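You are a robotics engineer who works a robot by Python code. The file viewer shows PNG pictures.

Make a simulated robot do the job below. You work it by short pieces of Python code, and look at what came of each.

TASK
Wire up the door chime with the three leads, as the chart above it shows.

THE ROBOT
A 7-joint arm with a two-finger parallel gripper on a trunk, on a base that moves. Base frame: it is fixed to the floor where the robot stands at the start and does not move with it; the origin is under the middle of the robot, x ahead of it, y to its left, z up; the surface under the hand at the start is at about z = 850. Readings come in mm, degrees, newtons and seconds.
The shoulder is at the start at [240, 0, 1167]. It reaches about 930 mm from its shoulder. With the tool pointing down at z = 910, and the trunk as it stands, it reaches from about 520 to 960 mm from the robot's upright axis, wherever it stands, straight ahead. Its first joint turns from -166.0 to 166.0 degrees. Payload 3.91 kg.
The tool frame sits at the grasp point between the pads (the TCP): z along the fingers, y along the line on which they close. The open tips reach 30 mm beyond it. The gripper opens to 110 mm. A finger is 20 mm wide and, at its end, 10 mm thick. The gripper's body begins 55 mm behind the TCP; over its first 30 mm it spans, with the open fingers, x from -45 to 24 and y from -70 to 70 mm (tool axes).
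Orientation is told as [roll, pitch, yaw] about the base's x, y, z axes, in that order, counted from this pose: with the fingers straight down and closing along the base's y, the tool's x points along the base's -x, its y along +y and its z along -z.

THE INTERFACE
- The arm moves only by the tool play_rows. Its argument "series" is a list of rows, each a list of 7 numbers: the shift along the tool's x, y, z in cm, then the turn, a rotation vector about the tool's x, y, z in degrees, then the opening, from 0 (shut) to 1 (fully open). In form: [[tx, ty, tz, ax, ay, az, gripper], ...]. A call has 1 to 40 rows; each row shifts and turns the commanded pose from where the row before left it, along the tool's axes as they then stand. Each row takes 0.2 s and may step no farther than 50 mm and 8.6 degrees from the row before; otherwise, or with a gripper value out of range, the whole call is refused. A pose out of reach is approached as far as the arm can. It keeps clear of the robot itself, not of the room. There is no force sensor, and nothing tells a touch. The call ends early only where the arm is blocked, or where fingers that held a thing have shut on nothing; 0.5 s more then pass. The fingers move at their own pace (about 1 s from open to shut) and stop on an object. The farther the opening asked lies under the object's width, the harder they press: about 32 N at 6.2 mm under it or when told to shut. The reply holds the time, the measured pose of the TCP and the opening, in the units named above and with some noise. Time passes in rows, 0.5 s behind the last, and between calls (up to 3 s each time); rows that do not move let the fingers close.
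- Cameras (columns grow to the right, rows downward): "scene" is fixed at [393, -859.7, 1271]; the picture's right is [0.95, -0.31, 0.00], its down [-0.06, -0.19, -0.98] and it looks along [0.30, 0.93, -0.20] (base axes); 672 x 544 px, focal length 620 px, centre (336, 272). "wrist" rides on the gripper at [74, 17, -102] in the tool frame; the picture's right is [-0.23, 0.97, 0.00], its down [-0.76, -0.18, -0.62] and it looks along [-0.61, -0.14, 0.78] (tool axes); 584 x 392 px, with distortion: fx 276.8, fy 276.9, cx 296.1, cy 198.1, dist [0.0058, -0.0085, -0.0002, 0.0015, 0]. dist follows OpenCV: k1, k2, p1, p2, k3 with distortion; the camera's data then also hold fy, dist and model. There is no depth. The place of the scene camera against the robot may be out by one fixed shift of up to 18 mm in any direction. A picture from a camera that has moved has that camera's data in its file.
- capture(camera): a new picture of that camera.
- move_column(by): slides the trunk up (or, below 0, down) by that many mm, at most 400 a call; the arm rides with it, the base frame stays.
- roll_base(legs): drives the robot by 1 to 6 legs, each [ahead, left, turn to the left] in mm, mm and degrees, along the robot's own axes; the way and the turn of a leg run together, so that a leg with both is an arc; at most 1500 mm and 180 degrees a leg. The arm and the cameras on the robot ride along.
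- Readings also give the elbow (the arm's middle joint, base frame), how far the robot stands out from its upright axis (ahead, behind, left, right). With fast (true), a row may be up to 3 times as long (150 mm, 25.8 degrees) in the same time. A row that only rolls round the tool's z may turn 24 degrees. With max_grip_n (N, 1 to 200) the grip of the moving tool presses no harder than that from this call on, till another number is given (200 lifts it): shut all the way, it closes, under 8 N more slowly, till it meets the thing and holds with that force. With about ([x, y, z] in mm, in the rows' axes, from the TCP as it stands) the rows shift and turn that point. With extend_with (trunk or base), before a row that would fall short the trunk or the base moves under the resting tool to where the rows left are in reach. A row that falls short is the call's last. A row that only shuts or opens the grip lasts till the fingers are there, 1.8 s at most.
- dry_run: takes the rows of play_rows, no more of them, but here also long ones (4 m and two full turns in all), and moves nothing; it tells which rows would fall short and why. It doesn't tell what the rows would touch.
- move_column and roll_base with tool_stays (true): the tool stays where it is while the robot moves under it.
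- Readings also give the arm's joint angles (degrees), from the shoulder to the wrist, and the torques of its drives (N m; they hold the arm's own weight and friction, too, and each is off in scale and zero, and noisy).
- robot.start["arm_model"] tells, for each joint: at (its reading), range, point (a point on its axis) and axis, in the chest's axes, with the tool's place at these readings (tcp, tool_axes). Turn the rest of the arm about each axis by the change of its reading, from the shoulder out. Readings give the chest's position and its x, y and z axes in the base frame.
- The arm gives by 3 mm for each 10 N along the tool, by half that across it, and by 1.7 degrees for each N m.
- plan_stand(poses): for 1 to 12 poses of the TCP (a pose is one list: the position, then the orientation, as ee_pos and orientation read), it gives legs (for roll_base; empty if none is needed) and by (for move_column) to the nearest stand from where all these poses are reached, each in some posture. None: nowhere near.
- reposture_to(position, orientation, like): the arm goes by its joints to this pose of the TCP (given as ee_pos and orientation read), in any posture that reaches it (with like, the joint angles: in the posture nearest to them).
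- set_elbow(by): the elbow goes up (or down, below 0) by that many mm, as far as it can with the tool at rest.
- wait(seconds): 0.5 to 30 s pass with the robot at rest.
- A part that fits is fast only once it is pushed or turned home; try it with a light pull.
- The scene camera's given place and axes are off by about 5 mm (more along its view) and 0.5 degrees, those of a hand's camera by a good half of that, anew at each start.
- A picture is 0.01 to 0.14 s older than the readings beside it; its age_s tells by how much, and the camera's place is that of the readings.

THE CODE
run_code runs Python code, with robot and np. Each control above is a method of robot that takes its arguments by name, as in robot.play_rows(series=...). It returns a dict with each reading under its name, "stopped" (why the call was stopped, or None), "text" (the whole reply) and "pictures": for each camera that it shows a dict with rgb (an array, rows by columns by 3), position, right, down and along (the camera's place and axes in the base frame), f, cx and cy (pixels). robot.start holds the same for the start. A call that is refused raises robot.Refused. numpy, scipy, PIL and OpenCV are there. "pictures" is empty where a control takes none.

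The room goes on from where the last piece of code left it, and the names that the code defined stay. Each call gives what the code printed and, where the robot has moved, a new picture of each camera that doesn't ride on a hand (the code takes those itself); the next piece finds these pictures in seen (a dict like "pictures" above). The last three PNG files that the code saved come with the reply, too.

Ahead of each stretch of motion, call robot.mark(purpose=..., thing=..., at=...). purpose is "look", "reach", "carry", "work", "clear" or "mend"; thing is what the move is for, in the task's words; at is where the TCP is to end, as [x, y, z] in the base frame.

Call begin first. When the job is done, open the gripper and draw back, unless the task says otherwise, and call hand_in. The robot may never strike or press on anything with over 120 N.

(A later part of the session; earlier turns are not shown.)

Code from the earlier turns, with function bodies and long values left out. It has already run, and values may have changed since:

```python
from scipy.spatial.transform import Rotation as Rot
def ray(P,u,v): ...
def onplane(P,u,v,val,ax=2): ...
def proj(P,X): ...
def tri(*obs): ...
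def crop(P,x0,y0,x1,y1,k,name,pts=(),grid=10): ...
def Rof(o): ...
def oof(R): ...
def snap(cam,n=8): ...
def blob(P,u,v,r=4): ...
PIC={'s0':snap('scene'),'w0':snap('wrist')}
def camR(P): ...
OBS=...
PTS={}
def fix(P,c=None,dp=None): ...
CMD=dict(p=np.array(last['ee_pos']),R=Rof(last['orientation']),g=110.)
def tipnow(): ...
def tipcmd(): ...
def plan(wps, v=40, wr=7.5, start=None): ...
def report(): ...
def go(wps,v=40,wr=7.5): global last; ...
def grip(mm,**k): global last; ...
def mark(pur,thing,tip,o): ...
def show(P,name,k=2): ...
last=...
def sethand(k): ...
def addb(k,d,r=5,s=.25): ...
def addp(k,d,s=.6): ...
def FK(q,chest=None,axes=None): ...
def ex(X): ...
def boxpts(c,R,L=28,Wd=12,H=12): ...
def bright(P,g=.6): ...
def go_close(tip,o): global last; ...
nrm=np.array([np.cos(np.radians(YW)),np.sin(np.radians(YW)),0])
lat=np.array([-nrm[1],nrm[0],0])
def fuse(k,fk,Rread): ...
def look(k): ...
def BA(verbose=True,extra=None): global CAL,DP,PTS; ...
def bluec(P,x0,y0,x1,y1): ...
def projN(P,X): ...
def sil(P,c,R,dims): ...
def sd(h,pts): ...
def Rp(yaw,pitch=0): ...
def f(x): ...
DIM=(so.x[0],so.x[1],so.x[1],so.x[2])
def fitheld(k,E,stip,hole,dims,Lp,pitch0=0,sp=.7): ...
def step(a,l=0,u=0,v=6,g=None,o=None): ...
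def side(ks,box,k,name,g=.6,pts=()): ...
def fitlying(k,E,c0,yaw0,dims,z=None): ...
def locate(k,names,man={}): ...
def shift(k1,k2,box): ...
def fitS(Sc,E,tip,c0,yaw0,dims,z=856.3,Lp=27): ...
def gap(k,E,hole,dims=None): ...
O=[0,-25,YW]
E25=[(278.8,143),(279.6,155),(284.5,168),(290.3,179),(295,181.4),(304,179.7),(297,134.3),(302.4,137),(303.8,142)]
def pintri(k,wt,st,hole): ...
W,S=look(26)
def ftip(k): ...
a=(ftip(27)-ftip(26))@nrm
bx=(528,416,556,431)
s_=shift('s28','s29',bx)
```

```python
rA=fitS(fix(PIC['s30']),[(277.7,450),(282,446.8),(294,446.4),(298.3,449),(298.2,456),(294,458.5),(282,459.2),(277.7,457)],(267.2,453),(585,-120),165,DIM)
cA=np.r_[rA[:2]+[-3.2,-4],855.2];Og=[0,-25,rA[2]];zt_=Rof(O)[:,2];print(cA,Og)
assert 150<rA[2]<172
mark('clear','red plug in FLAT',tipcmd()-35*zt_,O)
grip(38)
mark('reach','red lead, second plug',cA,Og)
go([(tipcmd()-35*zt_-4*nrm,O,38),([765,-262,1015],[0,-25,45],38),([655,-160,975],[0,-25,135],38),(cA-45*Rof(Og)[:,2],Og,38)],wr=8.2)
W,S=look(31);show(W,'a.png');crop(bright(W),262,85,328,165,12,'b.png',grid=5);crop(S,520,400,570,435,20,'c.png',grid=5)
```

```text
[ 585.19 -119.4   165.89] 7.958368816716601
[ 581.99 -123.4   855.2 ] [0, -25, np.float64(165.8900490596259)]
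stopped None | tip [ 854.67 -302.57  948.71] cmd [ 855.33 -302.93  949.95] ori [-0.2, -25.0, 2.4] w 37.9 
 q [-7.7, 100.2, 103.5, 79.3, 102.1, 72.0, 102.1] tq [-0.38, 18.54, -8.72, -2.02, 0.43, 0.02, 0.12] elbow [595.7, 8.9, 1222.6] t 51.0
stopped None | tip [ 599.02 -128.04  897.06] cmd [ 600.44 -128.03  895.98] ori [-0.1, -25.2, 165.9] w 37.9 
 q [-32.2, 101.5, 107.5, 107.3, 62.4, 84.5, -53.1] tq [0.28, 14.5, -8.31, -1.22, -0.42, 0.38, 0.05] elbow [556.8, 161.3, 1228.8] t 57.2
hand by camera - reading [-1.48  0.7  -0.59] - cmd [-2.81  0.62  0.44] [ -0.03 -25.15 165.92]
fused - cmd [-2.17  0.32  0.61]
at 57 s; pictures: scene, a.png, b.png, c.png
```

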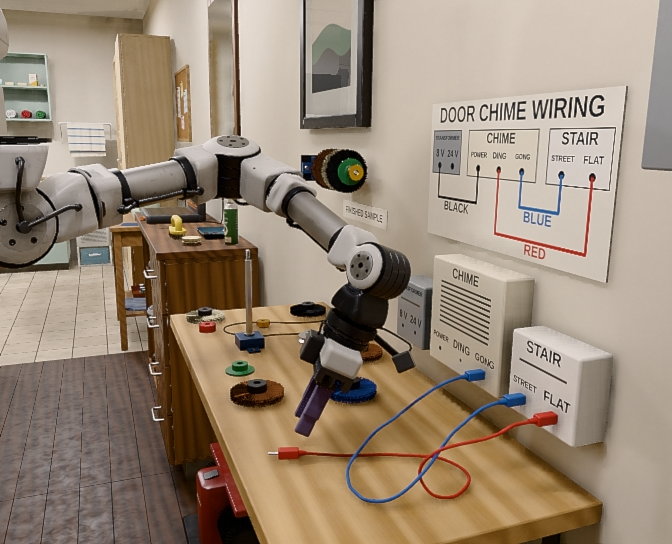

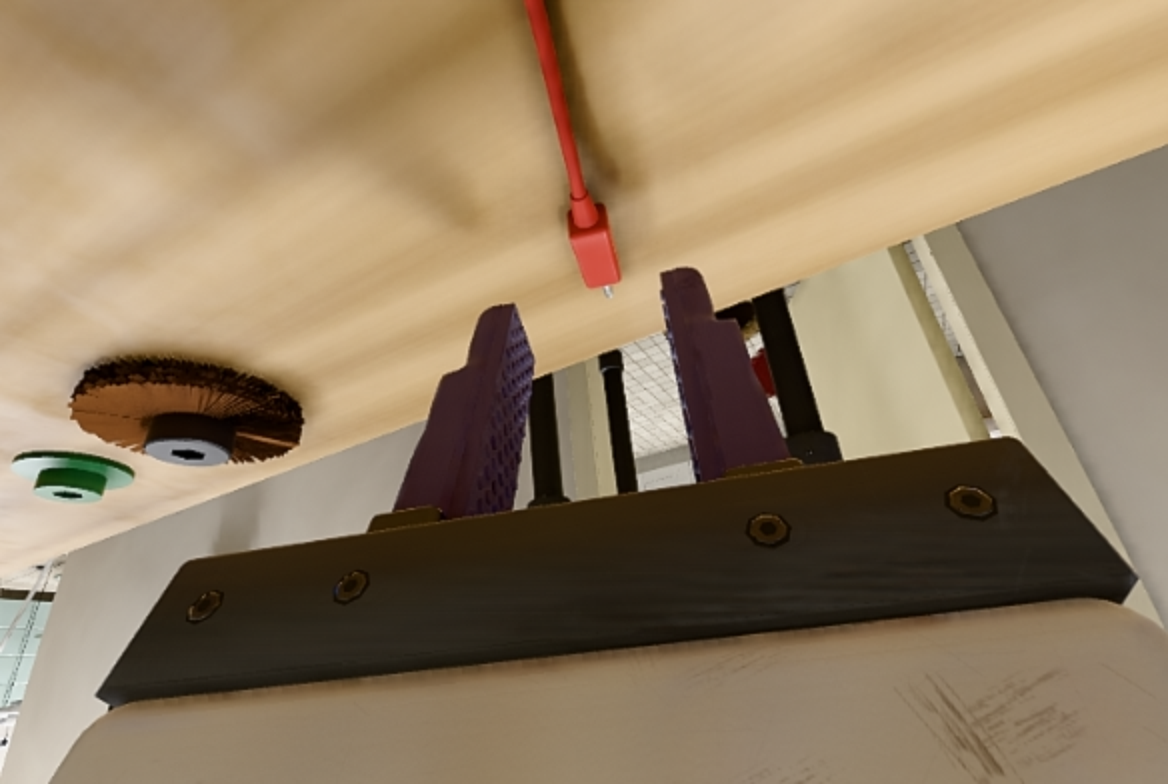

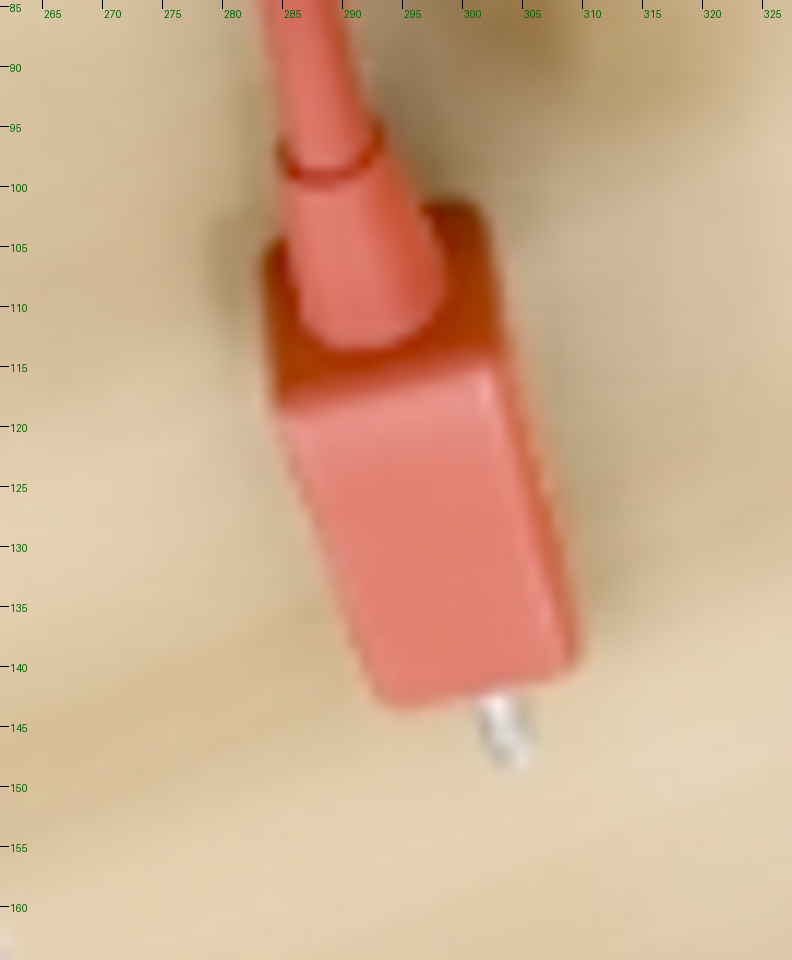

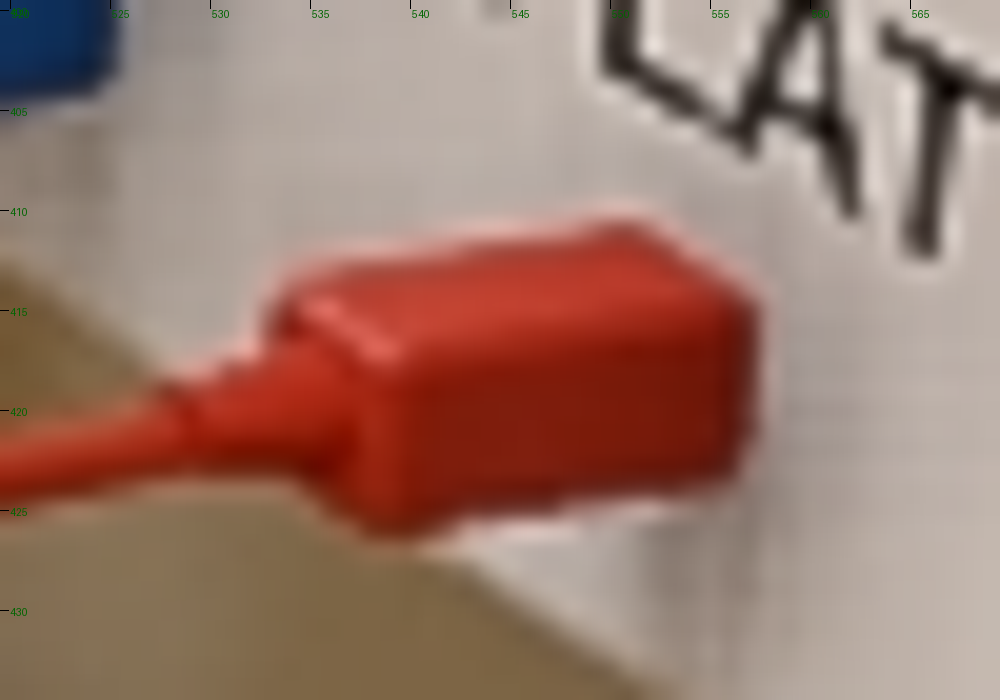

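```python
gap('s31',[(532.7,415.5),(541,412),(550,410.5),(557.5,416),(557,422),(548,425),(540,426.7),(535,424.5)],'flat')
x=fitlying(31,[(283.3,107),(284,117),(287.7,129),(291.7,140),(296,143.6),(306,141.3),(309.8,137),(307.3,125),(303,108),(302,103)],(582,-123),166,DIM)
assert abs(x[0]-581)<4 and abs(x[1]+123)<4 and abs(x[2]-166)<4
Og=[0,-25,x[2]]
go([([x[0]+2.2,x[1]-.3,855.2],Og,38)],v=22)
W,S=look(32)
grip(0)
W,S=look(33);side(['w32','w33'],(268,122,320,192),12,'b.png',pts=E25)
```

```text
flat gap 0.12255272465702127 dz 0.5862085562327479 [ 0.03 -0.11 -0.19 -0.02  0.03 -0.24 -0.03 -0.03]
lying [ 580.02 -123.83  165.35] cost 27.604576530550695
stopped None | tip [ 580.26 -124.19  854.66] cmd [ 582.22 -124.13  855.2 ] ori [-0.1, -25.2, 165.2] w 37.9 
 q [-32.3, 98.7, 111.6, 109.8, 66.7, 80.5, -54.5] tq [-0.52, 14.33, -8.35, -0.42, -0.36, 0.37, 0.02] elbow [561.1, 164.9, 1208.2] t 58.4
hand by camera - reading [-2.18  0.22  0.59] - cmd [-4.06  0.06  0.  ] [ -0.04 -25.14 165.41]
fused - cmd [-2.83  0.4  -0.43]
stopped None | tip [ 580.26 -124.19  854.76] cmd [ 582.22 -124.13  855.2 ] ori [-0.1, -25.2, 165.2] w 11.8 
 q [-32.3, 98.7, 111.6, 109.8, 66.7, 80.5, -54.5] tq [-0.74, 14.2, -7.71, -1.66, -0.43, 0.44, 0.02] elbow [561.1, 164.9, 1208.2] t 59.4
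hand by camera - reading [-2.18  0.24  0.6 ] - cmd [-4.06  0.07  0.11] [ -0.04 -25.14 165.41]
fused - cmd [-2.83  0.38 -0.36]
at 59 s; pictures: scene, b.png
```

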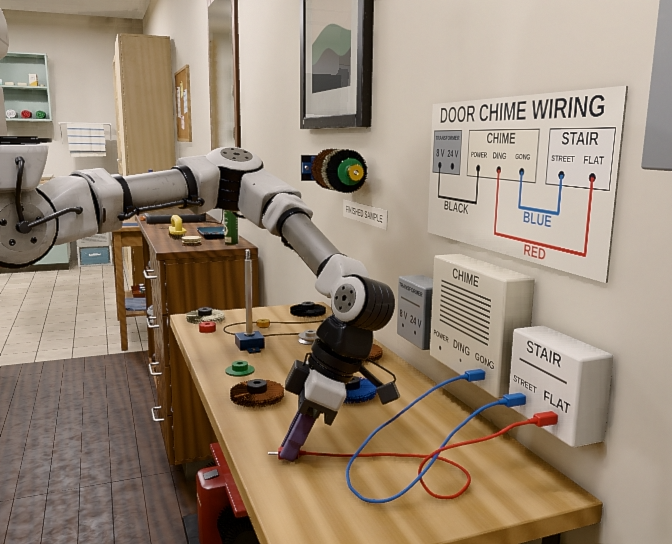

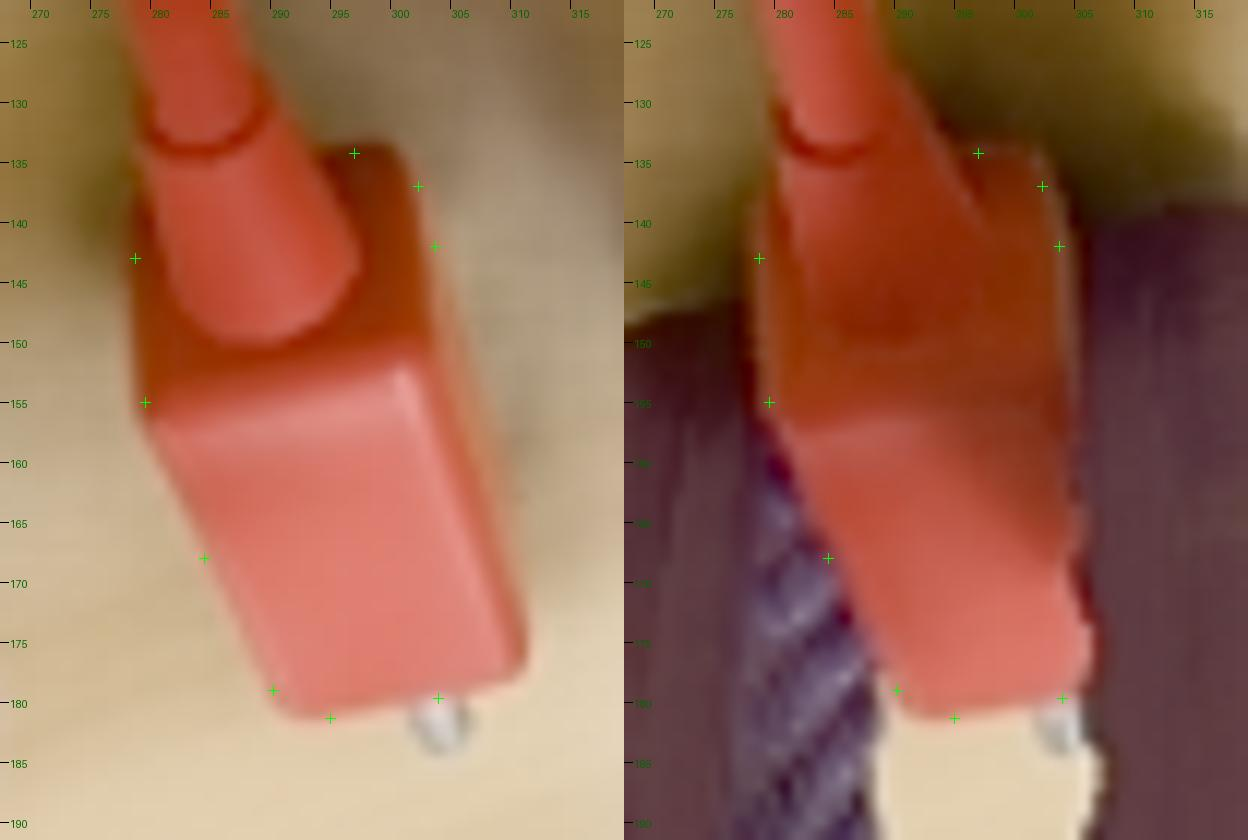

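```python
H=PTS['ding']
mark('carry','red lead, second plug, to CHIME DING',H-13*nrm,O)
go([([596,-118,905],[0,-25,158],0),([660,-78,955],[0,-25,100],0),([738,-72,962],[0,-25,45],0),([790,-88,955],[0,-25,10],0),(H-37*nrm+1.2*lat+[0,0,-1.2],O,0)],v=28,wr=8)
W,S=look(34);show(W,'a.png');crop(bright(W,.8),272,122,316,200,13,'b.png',E25,grid=5);crop(S,440,350,470,370,30,'c.png',grid=1)
```

```text
stopped None | tip [822.12 -91.61 950.19] cmd [822.37 -92.58 949.08] ori [0.2, -24.9, 2.2] w 11.8 
 q [-39.7, 104.8, 102.3, 105.4, 103.2, 65.5, 106.7] tq [-0.71, 15.57, -9.12, -2.17, 0.46, -0.11, -0.01] elbow [531.3, 194.8, 1251.3] t 64.8
hand by camera - reading [-0.92 -1.01 -0.52] - cmd [-1.12 -0.1   0.61] [ -0.01 -24.82   2.33]
fused - cmd [-0.81  0.24  0.59]
at 65 s; pictures: scene, a.png, b.png, c.png
```

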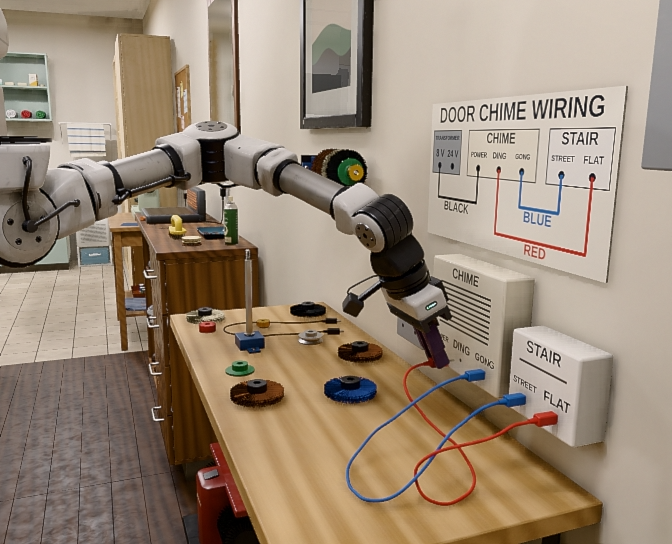

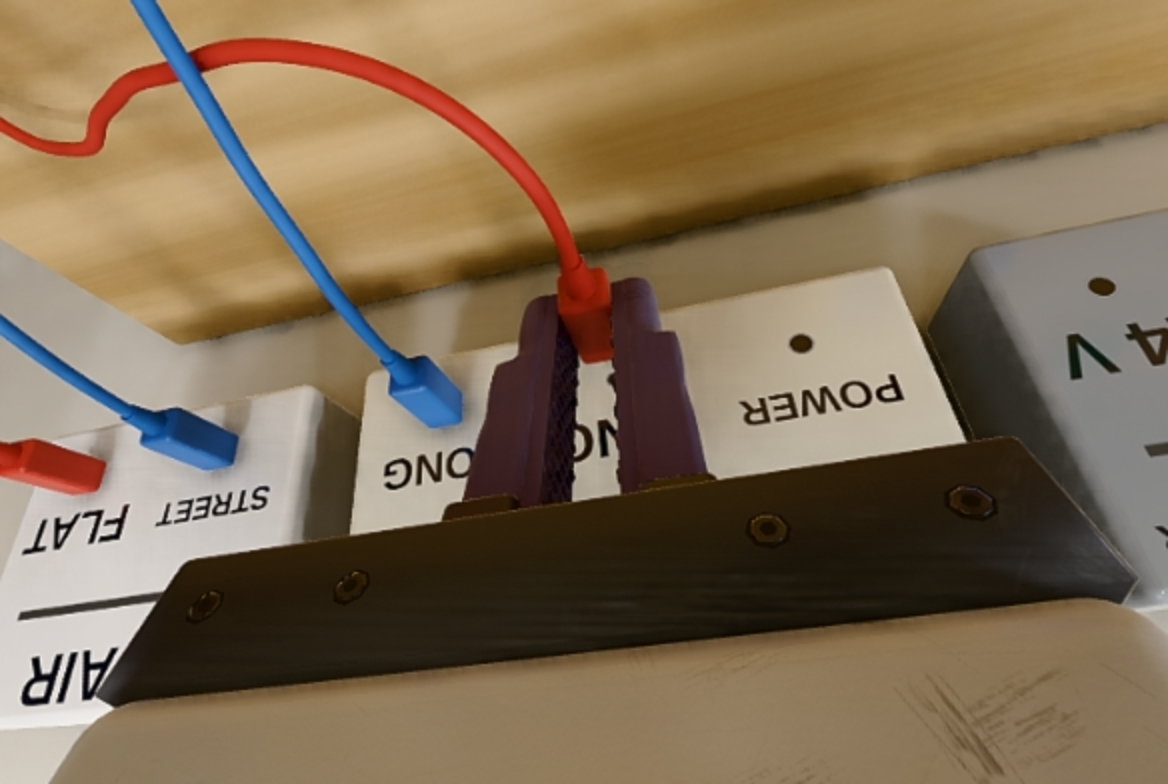

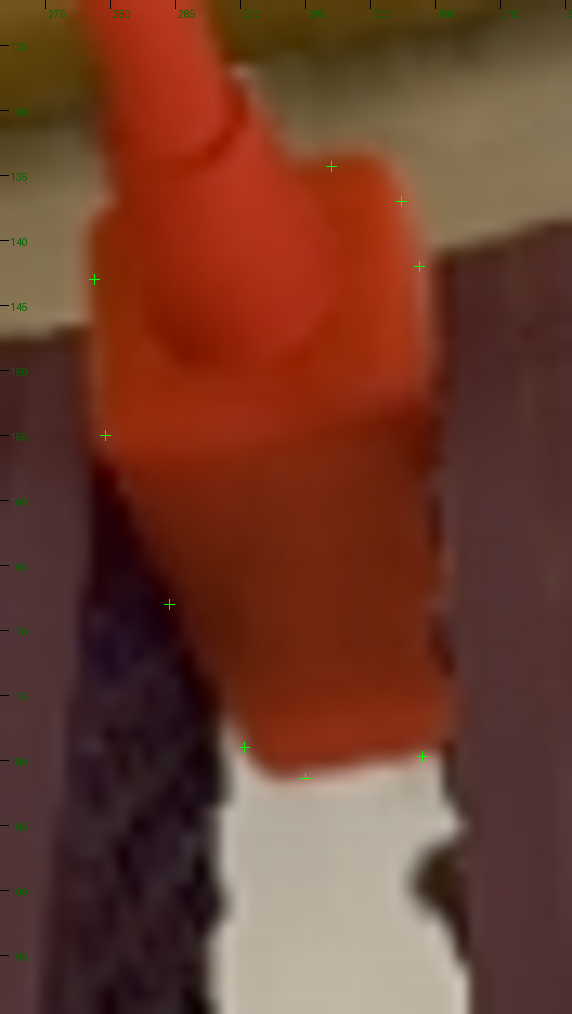

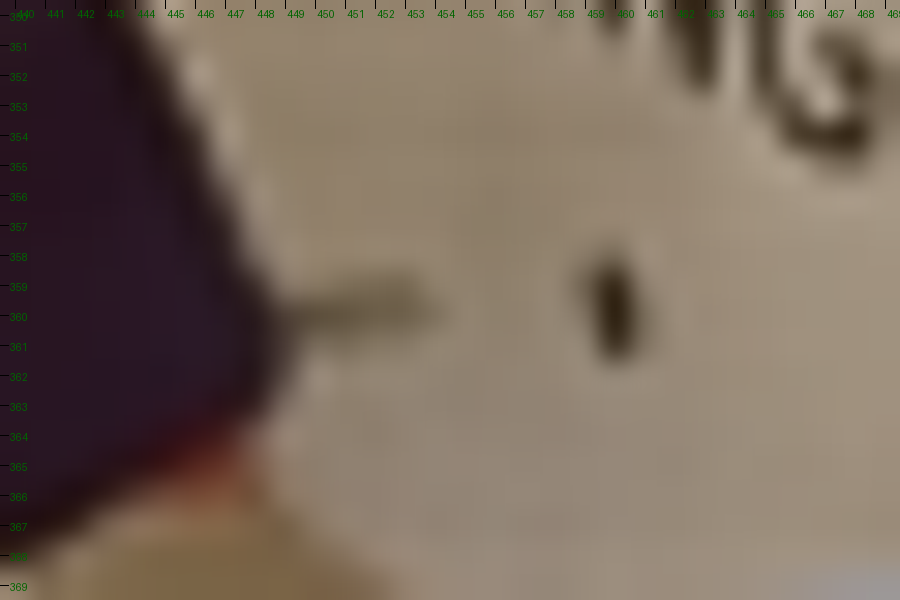

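```python
t34=locate(34,['power'],dict(ding=(306.7,189.4)))
def pintri(k,wt,st,hole):
    k=str(k);Wc=fix(PIC['w'+k],dp=DP['w'+k]);Sc=fix(PIC['s'+k]);H=PTS[hole];soff=np.array([o[2:4] for o in OBS if o[0]=='s0' and o[1]==hole][0])-proj(Sc,H)
    tp,r=tri((Wc,*wt),(Sc,*(st-soff)));d=H-tp;print('tri: along %.2f lat %.2f up %.2f'%(d@nrm,d@lat,d[2]),r,'range',np.linalg.norm(tp-Wc['position']));return d@nrm,d@lat,d[2]
pintri(25,(305.1,182.3),(545.4,417.9),'flat')
a,l,u=pintri(34,(304.8,182.8),(454.1,359.6),'ding')
assert abs(l)<2.5 and abs(u)<2
step(a-3,l*.9,u)
W,S=look(35);t0=locate(35,['power'])
crop(bright(W,.8),284,168,316,198,24,'a.png',grid=2);crop(S,440,350,470,370,30,'b.png',grid=1)
```

```text
located ['ding', 'power'] [-0.28  1.27 -0.07 -0.08 -0.02  0.02] res [-0.14  0.05  0.09  0.16]
tip seen [822.04 -92.87 950.93] minus cmd [-0.33 -0.29  1.85]
tri: along 10.90 lat -2.83 up 0.71 [0.29, 0.29] range 173.77527526818426
tri: along 10.12 lat -0.64 up -1.09 [0.38, 0.38] range 174.1790158124172
stopped None | tip [829.42 -91.44 947.39] cmd [829.5  -92.86 947.99] ori [0.1, -24.9, 2.3] w 11.8 
 q [-39.1, 104.5, 102.5, 104.0, 103.1, 65.3, 107.5] tq [-0.41, 14.95, -9.28, -2.5, 0.45, -0.06, 0.0] elbow [534.5, 195.7, 1250.9] t 65.5
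hand by camera - reading [-0.24 -0.15  1.2 ] - cmd [-0.28  1.24  0.62] [ -0.03 -24.78   2.43]
fused - cmd [-0.59  0.83  0.06]
located ['power'] [ 0.02  1.11  0.12 -0.06 -0.    0.02] res [0.   0.17]
tip seen [829.52 -92.22 949.08] minus cmd [0.02 0.64 1.09]
at 66 s; pictures: scene, a.png, b.png
```

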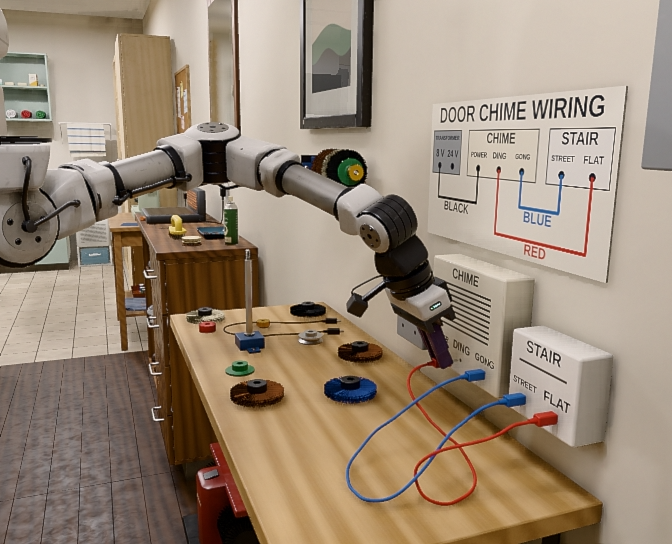

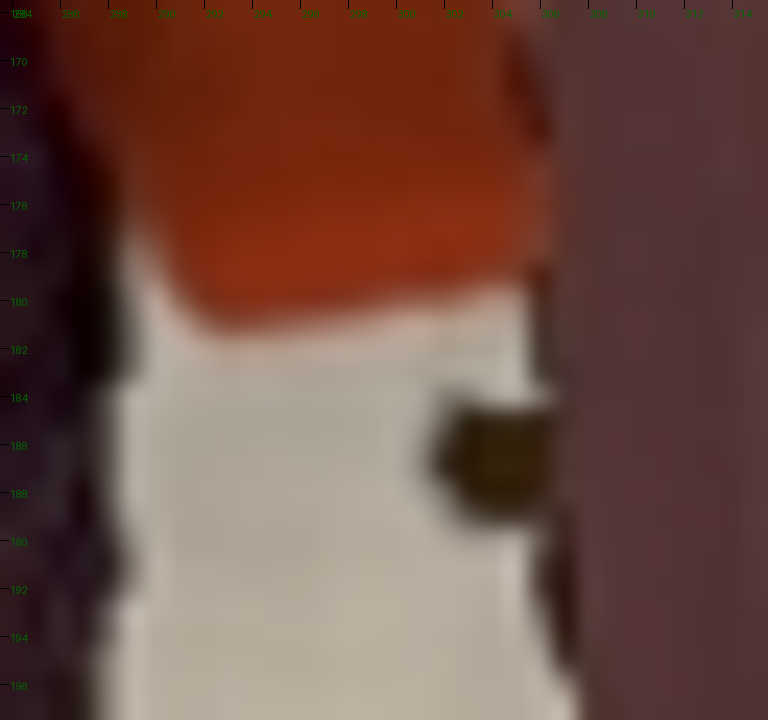

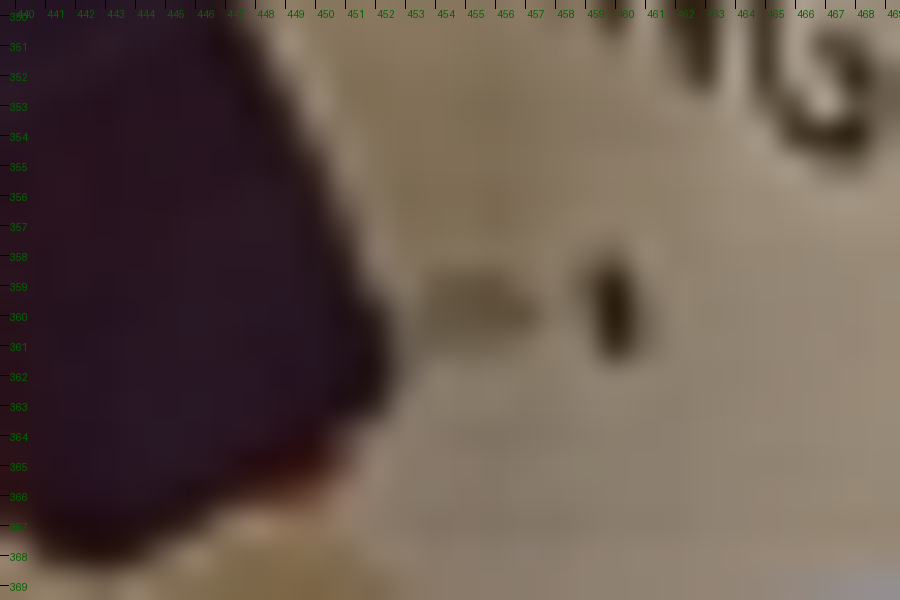

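```python
t0=locate(35,['power'],dict(ding=(304.6,186.3)))
a,l,u=pintri(35,(304.6,182.7),(457.6,359.9),'ding')
assert 2<a<5 and abs(l)<1.2 and abs(u)<1
mark('work','press red plug into CHIME DING',tipcmd()+(a+15)*nrm,O)
b=tipcmd()+l*lat+[0,0,u]
go([(b+(a-.5)*nrm,O,0),(b+(a+7)*nrm,O,0)],v=3.5);look(36);t=locate(36,['power']);adv=(t-t0)@nrm;print('advance',adv)
if adv>a+3:
    step(12,0,0,v=4);look(37);print('advance',(locate(37,['power'])-t0)@nrm)
    side(['w35','w37'],(268,122,316,192),10,'a.png',pts=E25);side(['s36','s37'],(415,270,485,380),9,'b.png')
```

```text
located ['ding', 'power'] [-0.13  1.23 -0.16 -0.07 -0.    0.  ] res [-0.12  0.19  0.1   0.  ]
tip seen [829.32 -92.37 949.32] minus cmd [-0.19  0.49  1.33]
tri: along 3.80 lat -0.86 up 0.15 [0.3, 0.3] range 173.16237416756957
stopped None | tip [836.28 -93.12 949.72] cmd [840.33 -93.27 948.14] ori [0.0, -24.6, 2.2] w 11.8 
 q [-38.3, 104.2, 102.6, 101.8, 102.4, 65.4, 108.9] tq [0.41, 16.07, -10.0, -4.66, 1.08, -0.45, 0.08] elbow [539.4, 188.1, 1247.1] t 66.9
hand by camera - reading [ 0.98  1.92 -0.41] - cmd [-2.88  2.12  1.26] [  0.05 -24.53   2.39]
fused - cmd [-3.33  1.27  1.23]
located ['power'] [-0.34  0.76  0.24 -0.04 -0.02  0.01] res [-0.05  0.11]
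tip seen [837.34 -92.59 949.9 ] minus cmd [-2.99  0.68  1.75]
advance 8.007144147058291
stopped None | tip [845.38 -92.68 948.38] cmd [852.32 -92.77 948.14] ori [0.2, -24.4, 2.4] w 11.8 
 q [-37.3, 103.8, 102.8, 99.5, 101.7, 65.4, 110.5] tq [0.22, 16.59, -9.97, -6.22, 2.2, -1.52, 0.14] elbow [540.2, 182.8, 1244.4] t 68.0
hand by camera - reading [2.07 0.86 0.71] - cmd [-4.58  0.86  1.08] [  0.22 -24.41   2.47]
fused - cmd [-6.07  0.52  0.94]
located ['power'] [ 0.04  0.96  0.15 -0.05 -0.    0.02] res [0.01 0.13]
tip seen [846.6  -92.3  949.85] minus cmd [-5.72  0.47  1.7 ]
advance 17.266664146619966
at 68 s; pictures: scene, a.png, b.png
```

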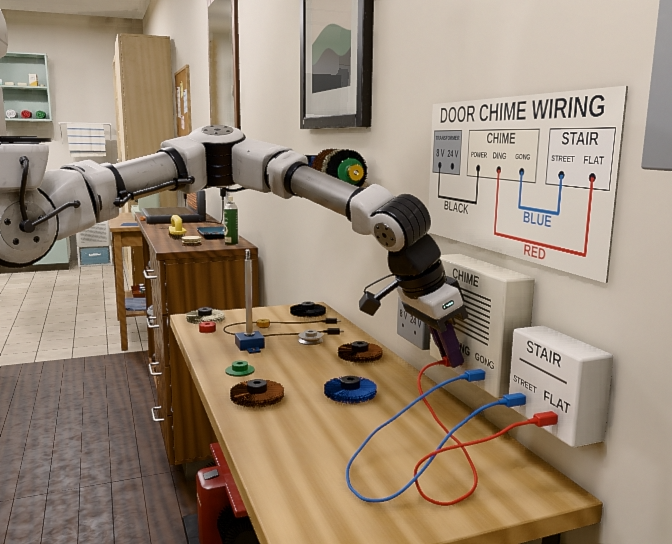

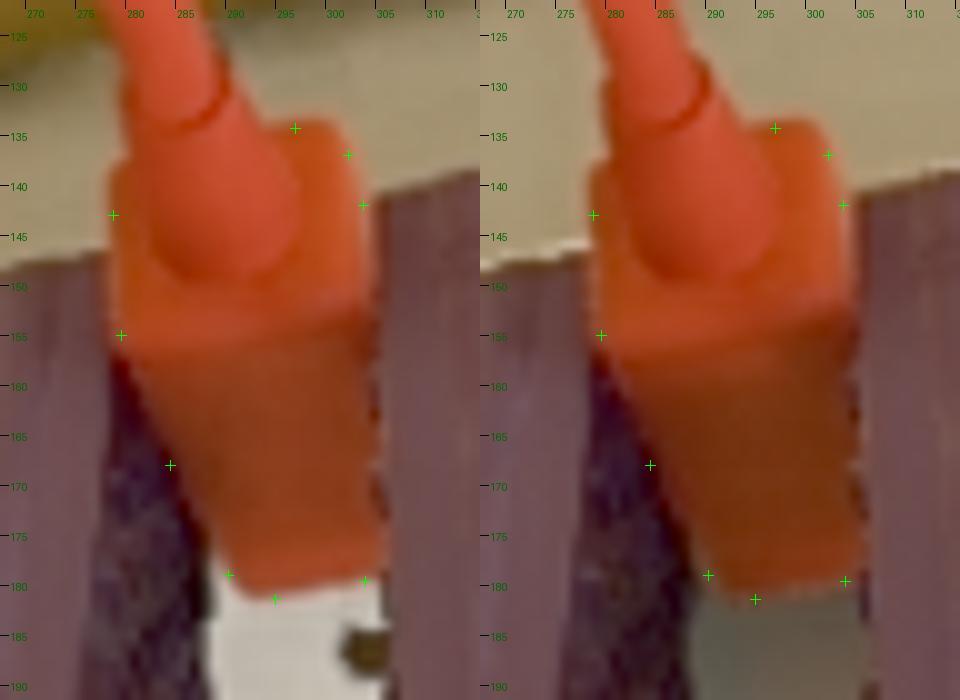

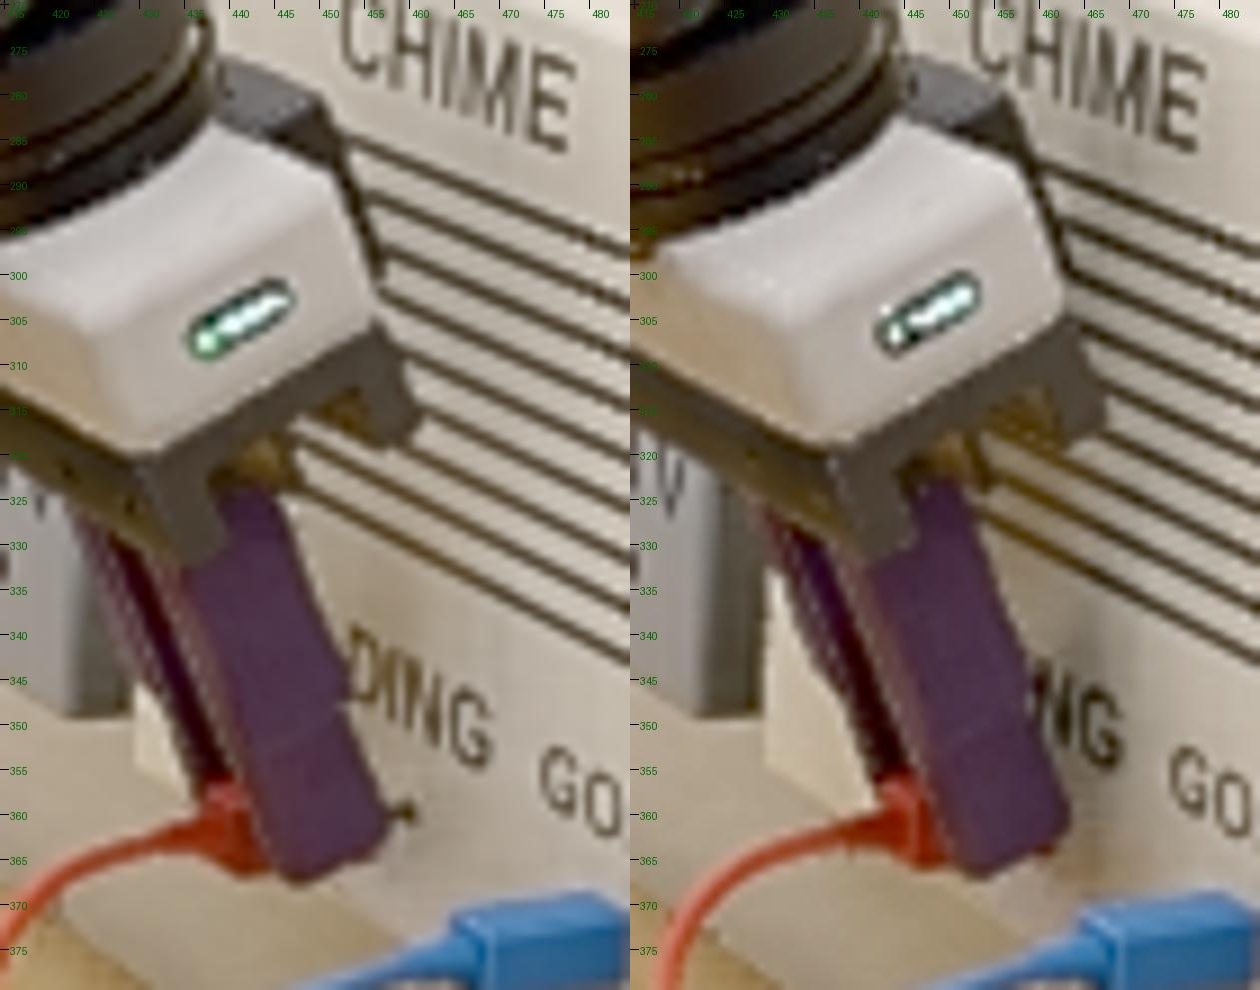

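```python
bx=(440,357,462,369)
step(2,0,0,v=3);look(38);s_=shift('s37','s38',bx);print(s_,(locate(38,['power'])-t0)@nrm)
if abs(s_[0])<.5:
    mark('work','light pull on red plug in DING',tipcmd()-8*nrm,O)
    step(-8.4,0,0,v=4);look(39);print(shift('s38','s39',bx),(locate(39,['power'])-t0)@nrm)
crop(PIC['w24'],350,150,584,240,6,'a.png');crop(PIC['s38'],280,130,440,360,6,'b.png')
```

```text
stopped None | tip [845.43 -92.66 948.52] cmd [854.31 -92.68 948.14] ori [0.2, -24.1, 2.5] w 11.8 
 q [-37.2, 103.7, 102.8, 99.1, 101.3, 65.6, 110.8] tq [0.23, 17.6, -11.36, -8.44, 3.39, -2.31, 0.11] elbow [542.0, 186.7, 1244.1] t 68.5
hand by camera - reading [-0.33  0.55  0.61] - cmd [-8.77  0.46  1.18] [  0.12 -24.13   2.51]
fused - cmd [-8.68  0.62  0.95]
located ['power'] [-0.13  1.46  0.31 -0.08 -0.01  0.03] res [-0.02  0.2 ]
tip seen [846.23 -92.43 950.2 ] minus cmd [-8.09  0.25  2.06]
[-0.1 -0.1] 16.892296482789778
stopped None | tip [845.41 -92.69 948.13] cmd [845.92 -93.03 948.14] ori [0.1, -25.1, 2.5] w 11.8 
 q [-37.6, 103.9, 102.9, 100.3, 102.7, 65.1, 109.4] tq [0.77, 15.01, -9.37, -0.33, -0.43, -0.19, 0.05] elbow [536.5, 185.0, 1246.4] t 69.7
hand by camera - reading [ 1.13 -0.1   0.27] - cmd [0.57 0.16 0.24] [  0.13 -25.1    2.56]
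fused - cmd [ 0.14  0.21 -0.46]
located ['power'] [ 0.7   1.51 -0.02 -0.08  0.04  0.04] res [0.1  0.21]
tip seen [846.98 -92.21 949.3 ] minus cmd [1.06 0.82 1.16]
[-0.01  0.3 ] 17.658925788190764
at 70 s; pictures: scene, a.png, b.png
```

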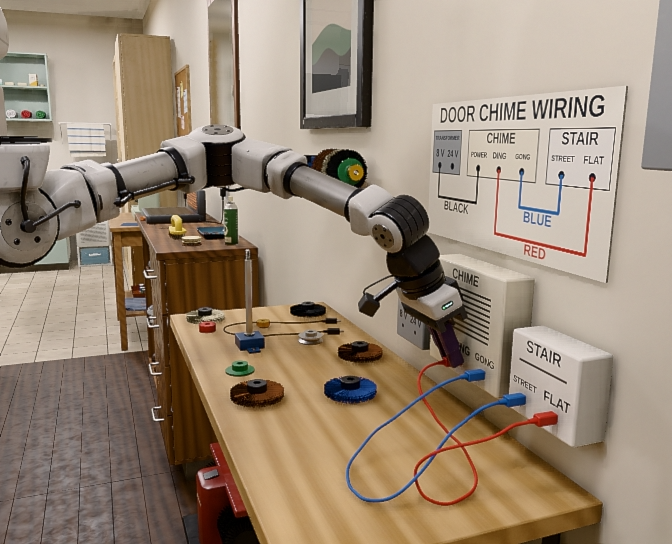

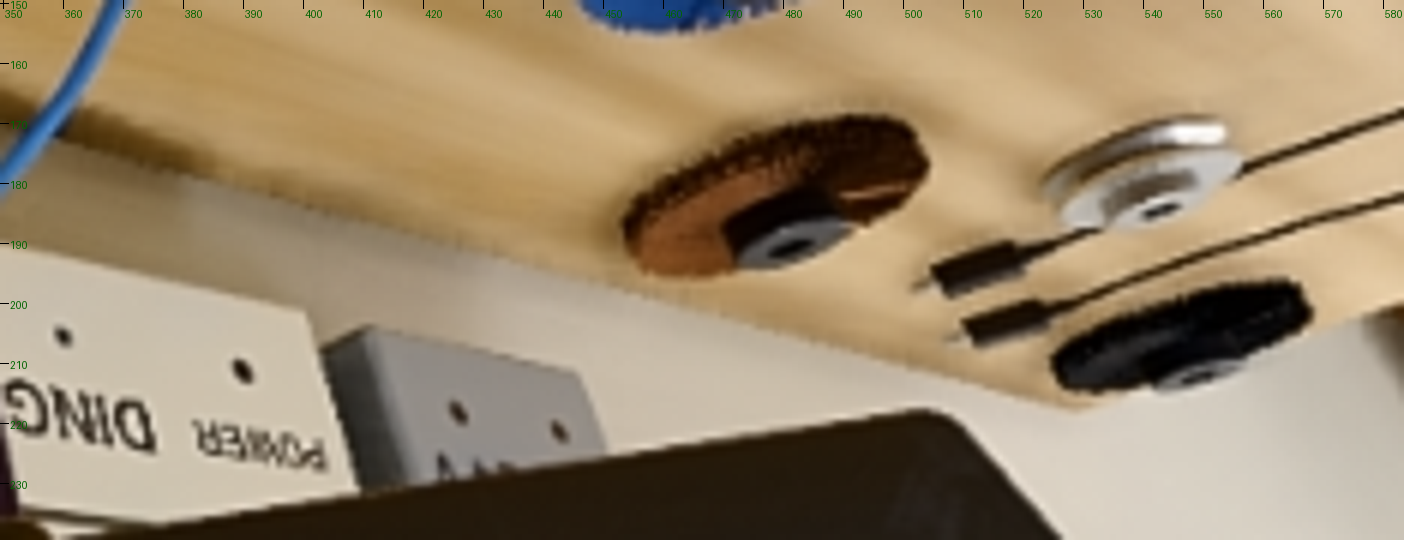

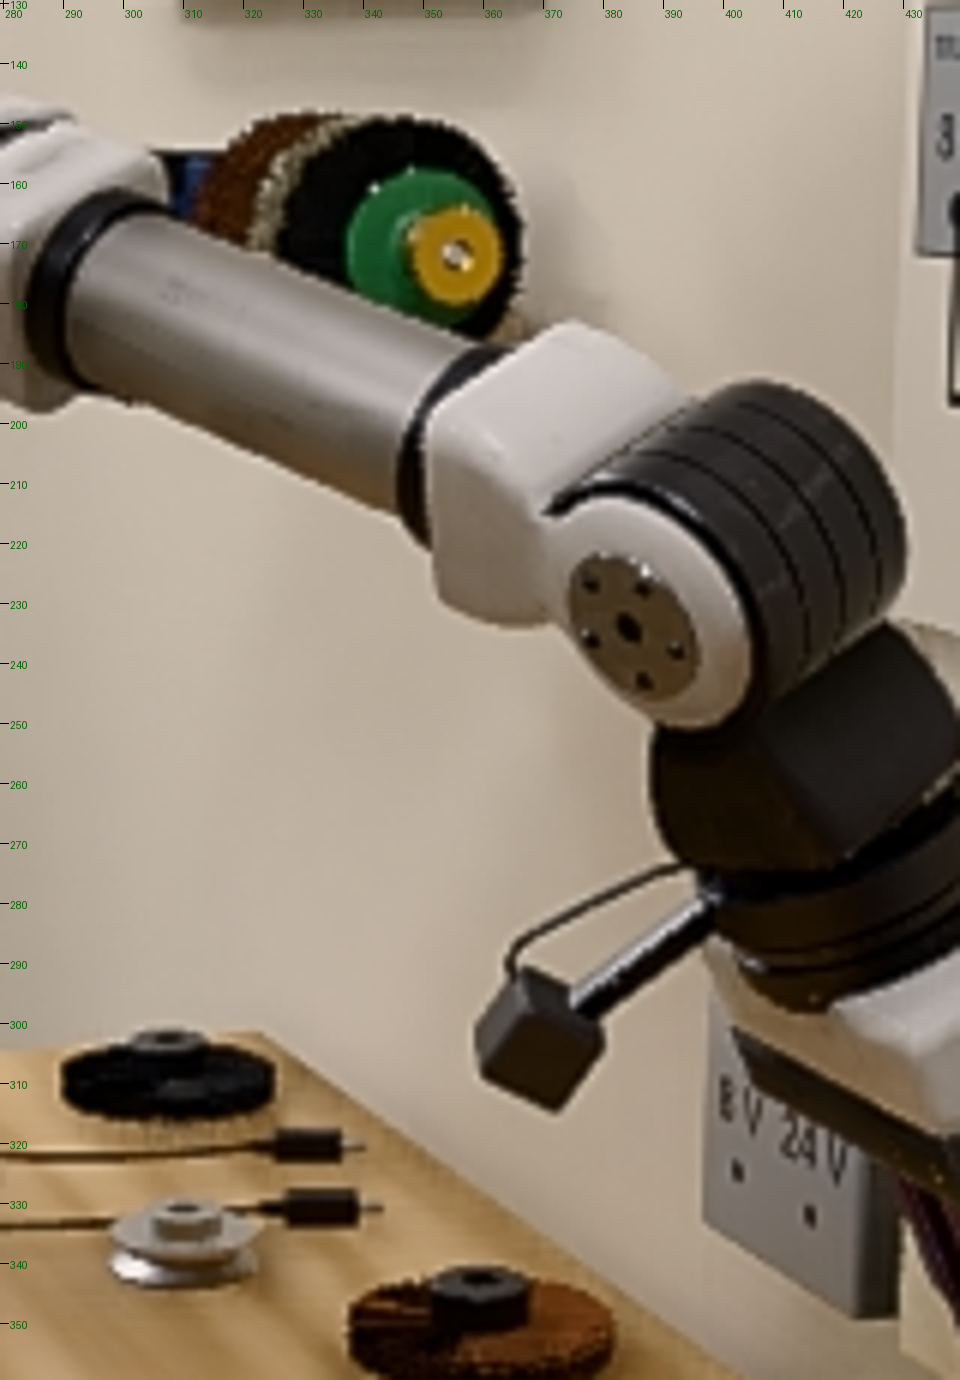

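```python
addb('w24',dict(flat=(208,176.3),ding=(360,205.5),power=(390,211.3),v24=(426,218),v8=(442.7,221.3)),4,.3)
addb('w34',dict(power=(400,171.3),v24=(550,143)),11,.2);addp('w34',dict(ding=(306.7,189.4)),.5)
addp('w24',dict(kB=(512.3,194.3),kA=(517.2,203.2),silv=(542.7,184.2),brown2=(481.7,190),blackw=(549,211.7)),.5)
addp('s0',dict(kB=(333.1,330.7),kA=(330.7,320.2),silv=(310,330.8),brown2=(359.2,342.6),blackw=(307.5,302.3)),.4)
BA(True,ex)
Sc=fix(PIC['s0'])
for n,a in dict(kA=(330.7,320.2,6.5),kAtip=(340.5,320.5,6.5),kB=(333.1,330.7,6.5),kBtip=(343.3,330.7,6.5),blkbend=(223.5,329,2),blkAleg=(262,322,2),blkBleg=(280,334,2),post=(249,333,28),postfoot=(251,349,0),nut=(263,324.5,0),redn=(207,329.5,0),whitew=(205,319,0),bluew=(350,393,0)).items(): print(n,onplane(Sc,a[0],a[1],849.5+a[2]))
pp=onplane(Sc,249,333,877.5);print('post top',onplane(Sc,247.3,248.5,pp[1],1))
def onwall(P,u,v,off):
    o,d=ray(P,u,v);return o+d*((PTS['corner']-o)@nrm-off)/(d@nrm)
print('sample',onwall(Sc,355.5,172,50),onwall(Sc,346,169,50),onwall(Sc,311,166,50))
```

```text
big w2 flat [-0.35 -1.35]
 big w2 bBr [-0.32  0.86]
 big w2 bBf [-0.37  0.86]
 big w2 bBtip [0.2  1.21]
 big w5 flat [0.   0.31]
 big w5 bBr [ 0.53 -1.02]
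 big w5 bBtip [-0.09 -0.8 ]
cost 157.60095513430494 141
[  9.33  -0.6  -10.03  -0.29   0.47  -0.44   0.62  -0.35   0.88   0.43  -0.03   0.08] 
 [1.57 1.1  1.33 0.07 0.11 0.09 0.3  0.3  0.47 0.08 0.09 0.07]
flat [ 868.   -300.32  950.18] [0.49 0.38 0.35]
street [ 865.04 -240.98  950.08] [0.5  0.35 0.35]
gong [ 861.   -151.9   950.14] [0.55 0.35 0.36]
ding [858.61 -92.25 950.09] [0.56 0.34 0.35]
v24 [852.64  53.25 950.12] [0.79 0.74 0.36]
v8 [850.44  99.35 950.12] [0.85 0.82 0.36]
power [856.09 -32.26 950.1 ] [0.62 0.45 0.35]
rAtip [ 557.18 -120.13  857.43] [0.74 1.03 0.84]
rBtip [ 557.28 -199.69  857.45] [0.7  0.99 0.85]
corner [ 919.45 -335.85  847.84] [1.08 0.8  0.9 ]
bAr [ 851.16 -172.79  861.24] [1.09 0.37 0.74]
bAf [ 878.09 -172.59  861.08] [1.24 0.4  0.73]
bBr [ 853.94 -252.93  861.08] [0.96 0.62 0.73]
bBf [ 881.03 -252.81  861.03] [1.1  0.65 0.74]
bAtip [ 890.57 -171.97  856.21] [0.88 0.48 0.57]
bBtip [ 893.74 -251.42  856.2 ] [0.76 0.47 0.57]
bAb [ 850.51 -172.47  849.91] [2.12 0.43 1.54]
bBb [ 854.63 -253.62  848.16] [2.23 1.22 1.82]
kB [811.   373.53 859.39] [ 5.76 19.68  6.58]
kA [827.97 443.17 861.88] [ 6.43 22.26  6.89]
silv [747.55 337.35 875.76] [ 2.96 12.41  4.14]
brown2 [812.53 214.02 882.73] [ 7.27 20.54  7.62]
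blackw [801.   545.33 880.44] [ 4.54 18.93  5.07]
kA [834.25 462.39 856.  ]
kAtip [855.58 453.46 856.  ]
kB [814.21 383.17 856.  ]
kBtip [835.97 376.65 856.  ]
blkbend [585.63 479.84 851.5 ]
blkAleg [679.81 508.78 851.5 ]
blkBleg [698.98 407.51 851.5 ]
post [620.54 353.78 877.5 ]
postfoot [620.24 333.11 849.5 ]
nut [679.24 494.89 849.5 ]
redn [550.42 493.13 849.5 ]
whitew [556.08 578.53 849.5 ]
bluew [738.8   60.49 849.5 ]
post top [ 620.66  353.78 1055.58]
sample [ 841.52  329.36 1207.75] [ 839.32  381.78 1211.31] [ 829.59  613.99 1207.61]
at 70 s; pictures: none, as the robot has not moved
```

```python
def sim(wps,dch=(0,0,0),q=None,start=None,verbose=True):
    rows,end=plan(wps,start=start);st=start or CMD;p,R=st['p'].copy(),st['R'].copy();q=np.array(last['joint angles'] if q is None else q,float);ch=np.array(last['chest position'])+dch;out=[]
    for r in rows:
        p=p+R@np.array(r[:3])*10;R=R@Rot.from_rotvec(np.radians(r[3:6])).as_matrix()
        for it in range(40):
            a,A,_=FK(q,ch);e=np.r_[p-a,200*Rot.from_matrix(R@A.T).as_rotvec()]
            if np.linalg.norm(e)<.2: break
            J=np.array([np.r_[(b:=FK(q+.01*np.eye(7)[i],ch))[0]-a,200*Rot.from_matrix(b[1]@A.T).as_rotvec()]/.01 for i in range(7)]).T
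            q=q+np.linalg.pinv(J)@(e*min(1,20/np.linalg.norm(e)))
        a,A,pts=FK(q,ch);L=np.vstack([np.linspace(u,v,15) for u,v in zip(pts[1:],list(pts[2:])+[a])]+[a+A@[85,17,-115]])
        post=np.linspace([620,350,850],[620,350,1056],30);sm=np.linspace([838,340,1208],[828,615,1208],30)
        out.append((np.linalg.norm(L[:,None]-post,axis=2).min(),np.linalg.norm(L[:,None]-sm,axis=2).min()))
    print('q',q,'elbow',pts[3],'min axis dist post/sample',np.min(out,0),'end',np.array(out[-1]));return q
wps=[(tipcmd()-35*zt_-4*nrm,O,38),([795,-20,1040],O,38),([790,250,1030],O,38),([785,375,930],[0,-25,0],38),([813,380,856],[0,-25,0],38)]
sim(wps);sim(wps,(0,300,0));sim(wps,(0,400,0))
sim(wps[:-1]+[([832,455,856],[0,-25,0],38)]);sim(wps[:-1]+[([832,455,856],[0,-25,0],38)],(0,300,0))
print(robot.dry_run(series=plan(wps)[0])['text'])
```

```text
q [-76.07  86.32 100.11  74.76  90.46  54.29 181.09] elbow [ 360.65  339.16 1136.51] min axis dist post/sample [ 38.58 134.87] end [ 41.67 185.5 ]
q [-60.79  93.66 107.23 106.01 112.29  56.01 125.8 ] elbow [ 445.64  596.93 1178.35] min axis dist post/sample [ 38.58 134.87] end [ 72.14 185.5 ]
q [-48.9   95.34 108.57 107.37 114.93  59.15 111.75] elbow [ 502.08  648.14 1188.12] min axis dist post/sample [ 38.58 134.87] end [ 72.14 185.5 ]
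q [-69.03  83.68  95.76  52.17  83.37  57.75 199.33] elbow [ 401.22  320.41 1122.63] min axis dist post/sample [ 31.07 137.58] end [ 76.51 171.94]
q [-64.88  93.12 106.96  98.1  105.92  52.54 139.53] elbow [ 423.96  610.86 1175.12] min axis dist post/sample [ 31.07 137.58] end [142.54 171.94]
would fall short: row 15, 16, 17, 18, 19 (row 15: joint 7 at its end (1 is at the shoulder); short by 10.0 mm and 1.0 degrees; another posture of the arm reaches the last pose; with extend_with the robot looks for a place from which the rows are in reach)
at 70 s; pictures: scene
```

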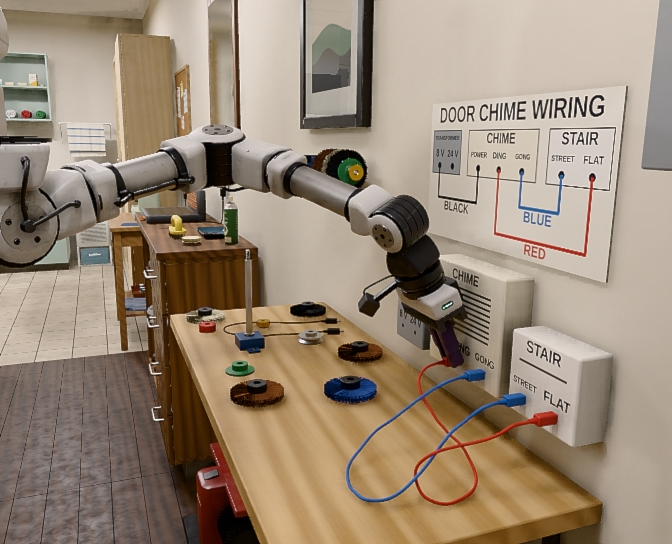

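```python
mark('clear','red plug in DING',[770,-92,1030],O)
grip(38)
go([(tipcmd()-35*zt_-4*nrm,O,38),([770,-92,1025],O,38)],v=32)
look(40);e0=np.array(last['ee_pos']);b0=np.array(last['robot x, y, heading'])
mark('reach','black lead, first plug',[813,380,856],[0,-25,0])
last=robot.roll_base(legs=[[0,380,0]]);print(last['text'])
b1=np.array(last['robot x, y, heading']);dR=Rp(b1[2]-b0[2])
CMD['p']=dR@(CMD['p']-np.r_[b0[:2],0])+np.r_[b1[:2],0];CMD['R']=dR@CMD['R'];report()
W,S=look(41);show(W,'a.png');show(PIC['w40'],'b.png');crop(S,430,345,480,380,20,'c.png',grid=5)
```

```text
stopped None | tip [845.53 -93.04 946.29] cmd [845.92 -93.03 948.14] ori [-0.2, -24.9, 2.1] w 37.9 
 q [-37.8, 103.8, 102.8, 100.4, 102.5, 64.8, 109.8] tq [-0.97, 15.34, -9.57, -2.7, 0.29, -0.04, 0.06] elbow [539.0, 188.4, 1246.0] t 70.5
stopped None | tip [ 768.43  -93.   1024.09] cmd [ 770.  -92. 1025.] ori [-0.2, -24.9, 2.3] w 37.9 
 q [-46.2, 108.0, 90.6, 115.1, 98.1, 74.1, 105.0] tq [0.0, 14.41, -8.59, -3.56, 0.35, 0.14, 0.11] elbow [502.9, 221.3, 1277.8] t 72.1
hand by camera - reading [0.14 1.69 1.32] - cmd [-1.39  0.82  0.44] [ -0.11 -24.88   2.31]
fused - cmd [-1.62 -0.29 -0.08]
clock: 78.4
ee_pos: [755.5, 110.1, 1051.6]
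orientation: [-0.1, -24.9, 2.4]
grip_width: 37.9
joint angles: [-46.2, 108.0, 90.7, 115.0, 98.0, 74.1, 105.1]
joint torques: [-0.65, 13.31, -9.24, -3.26, 0.4, 0.12, 0.04]
elbow: [502.5, 425.2, 1281.2]
trunk travel left (down, up): [-683.0, 0.0]
robot x, y, heading: [0.7, 198.9, -0.1]
stands out: [779.0, 340.0, 340.0, 340.0]
chest position: [140.7, 201.5, 1167.9]
chest axes: [[1.0, 0.0028, 0.0], [-0.0028, 1.0, 0.0], [0.0, 0.0, 1.0]]
stopped in leg 1: the robot was blocked (the scanner: something stands in the base's way); the commanded pose is now the measured one
stopped stopped in leg 1: the robot was blocked (the scanner: something stands in the base's way); the commanded pose is now the measured one | tip [ 768.12  110.58 1024.39] cmd [ 772.18   97.76 1025.  ] ori [-0.1, -24.9, 2.4] w 37.9 
 q [-46.2, 108.0, 90.7, 115.0, 98.0, 74.1, 105.1] tq [-0.65, 13.31, -9.24, -3.26, 0.4, 0.12, 0.04] elbow [502.5, 425.2, 1281.2] t 78.4
hand by camera - reading [0.66 1.19 0.58] - cmd [-3.35 13.99 -0.  ] [ -0.17 -24.8    2.37]
fused - cmd [-3.1  13.57 -0.4 ]
at 78 s; pictures: scene, a.png, b.png, c.png
```

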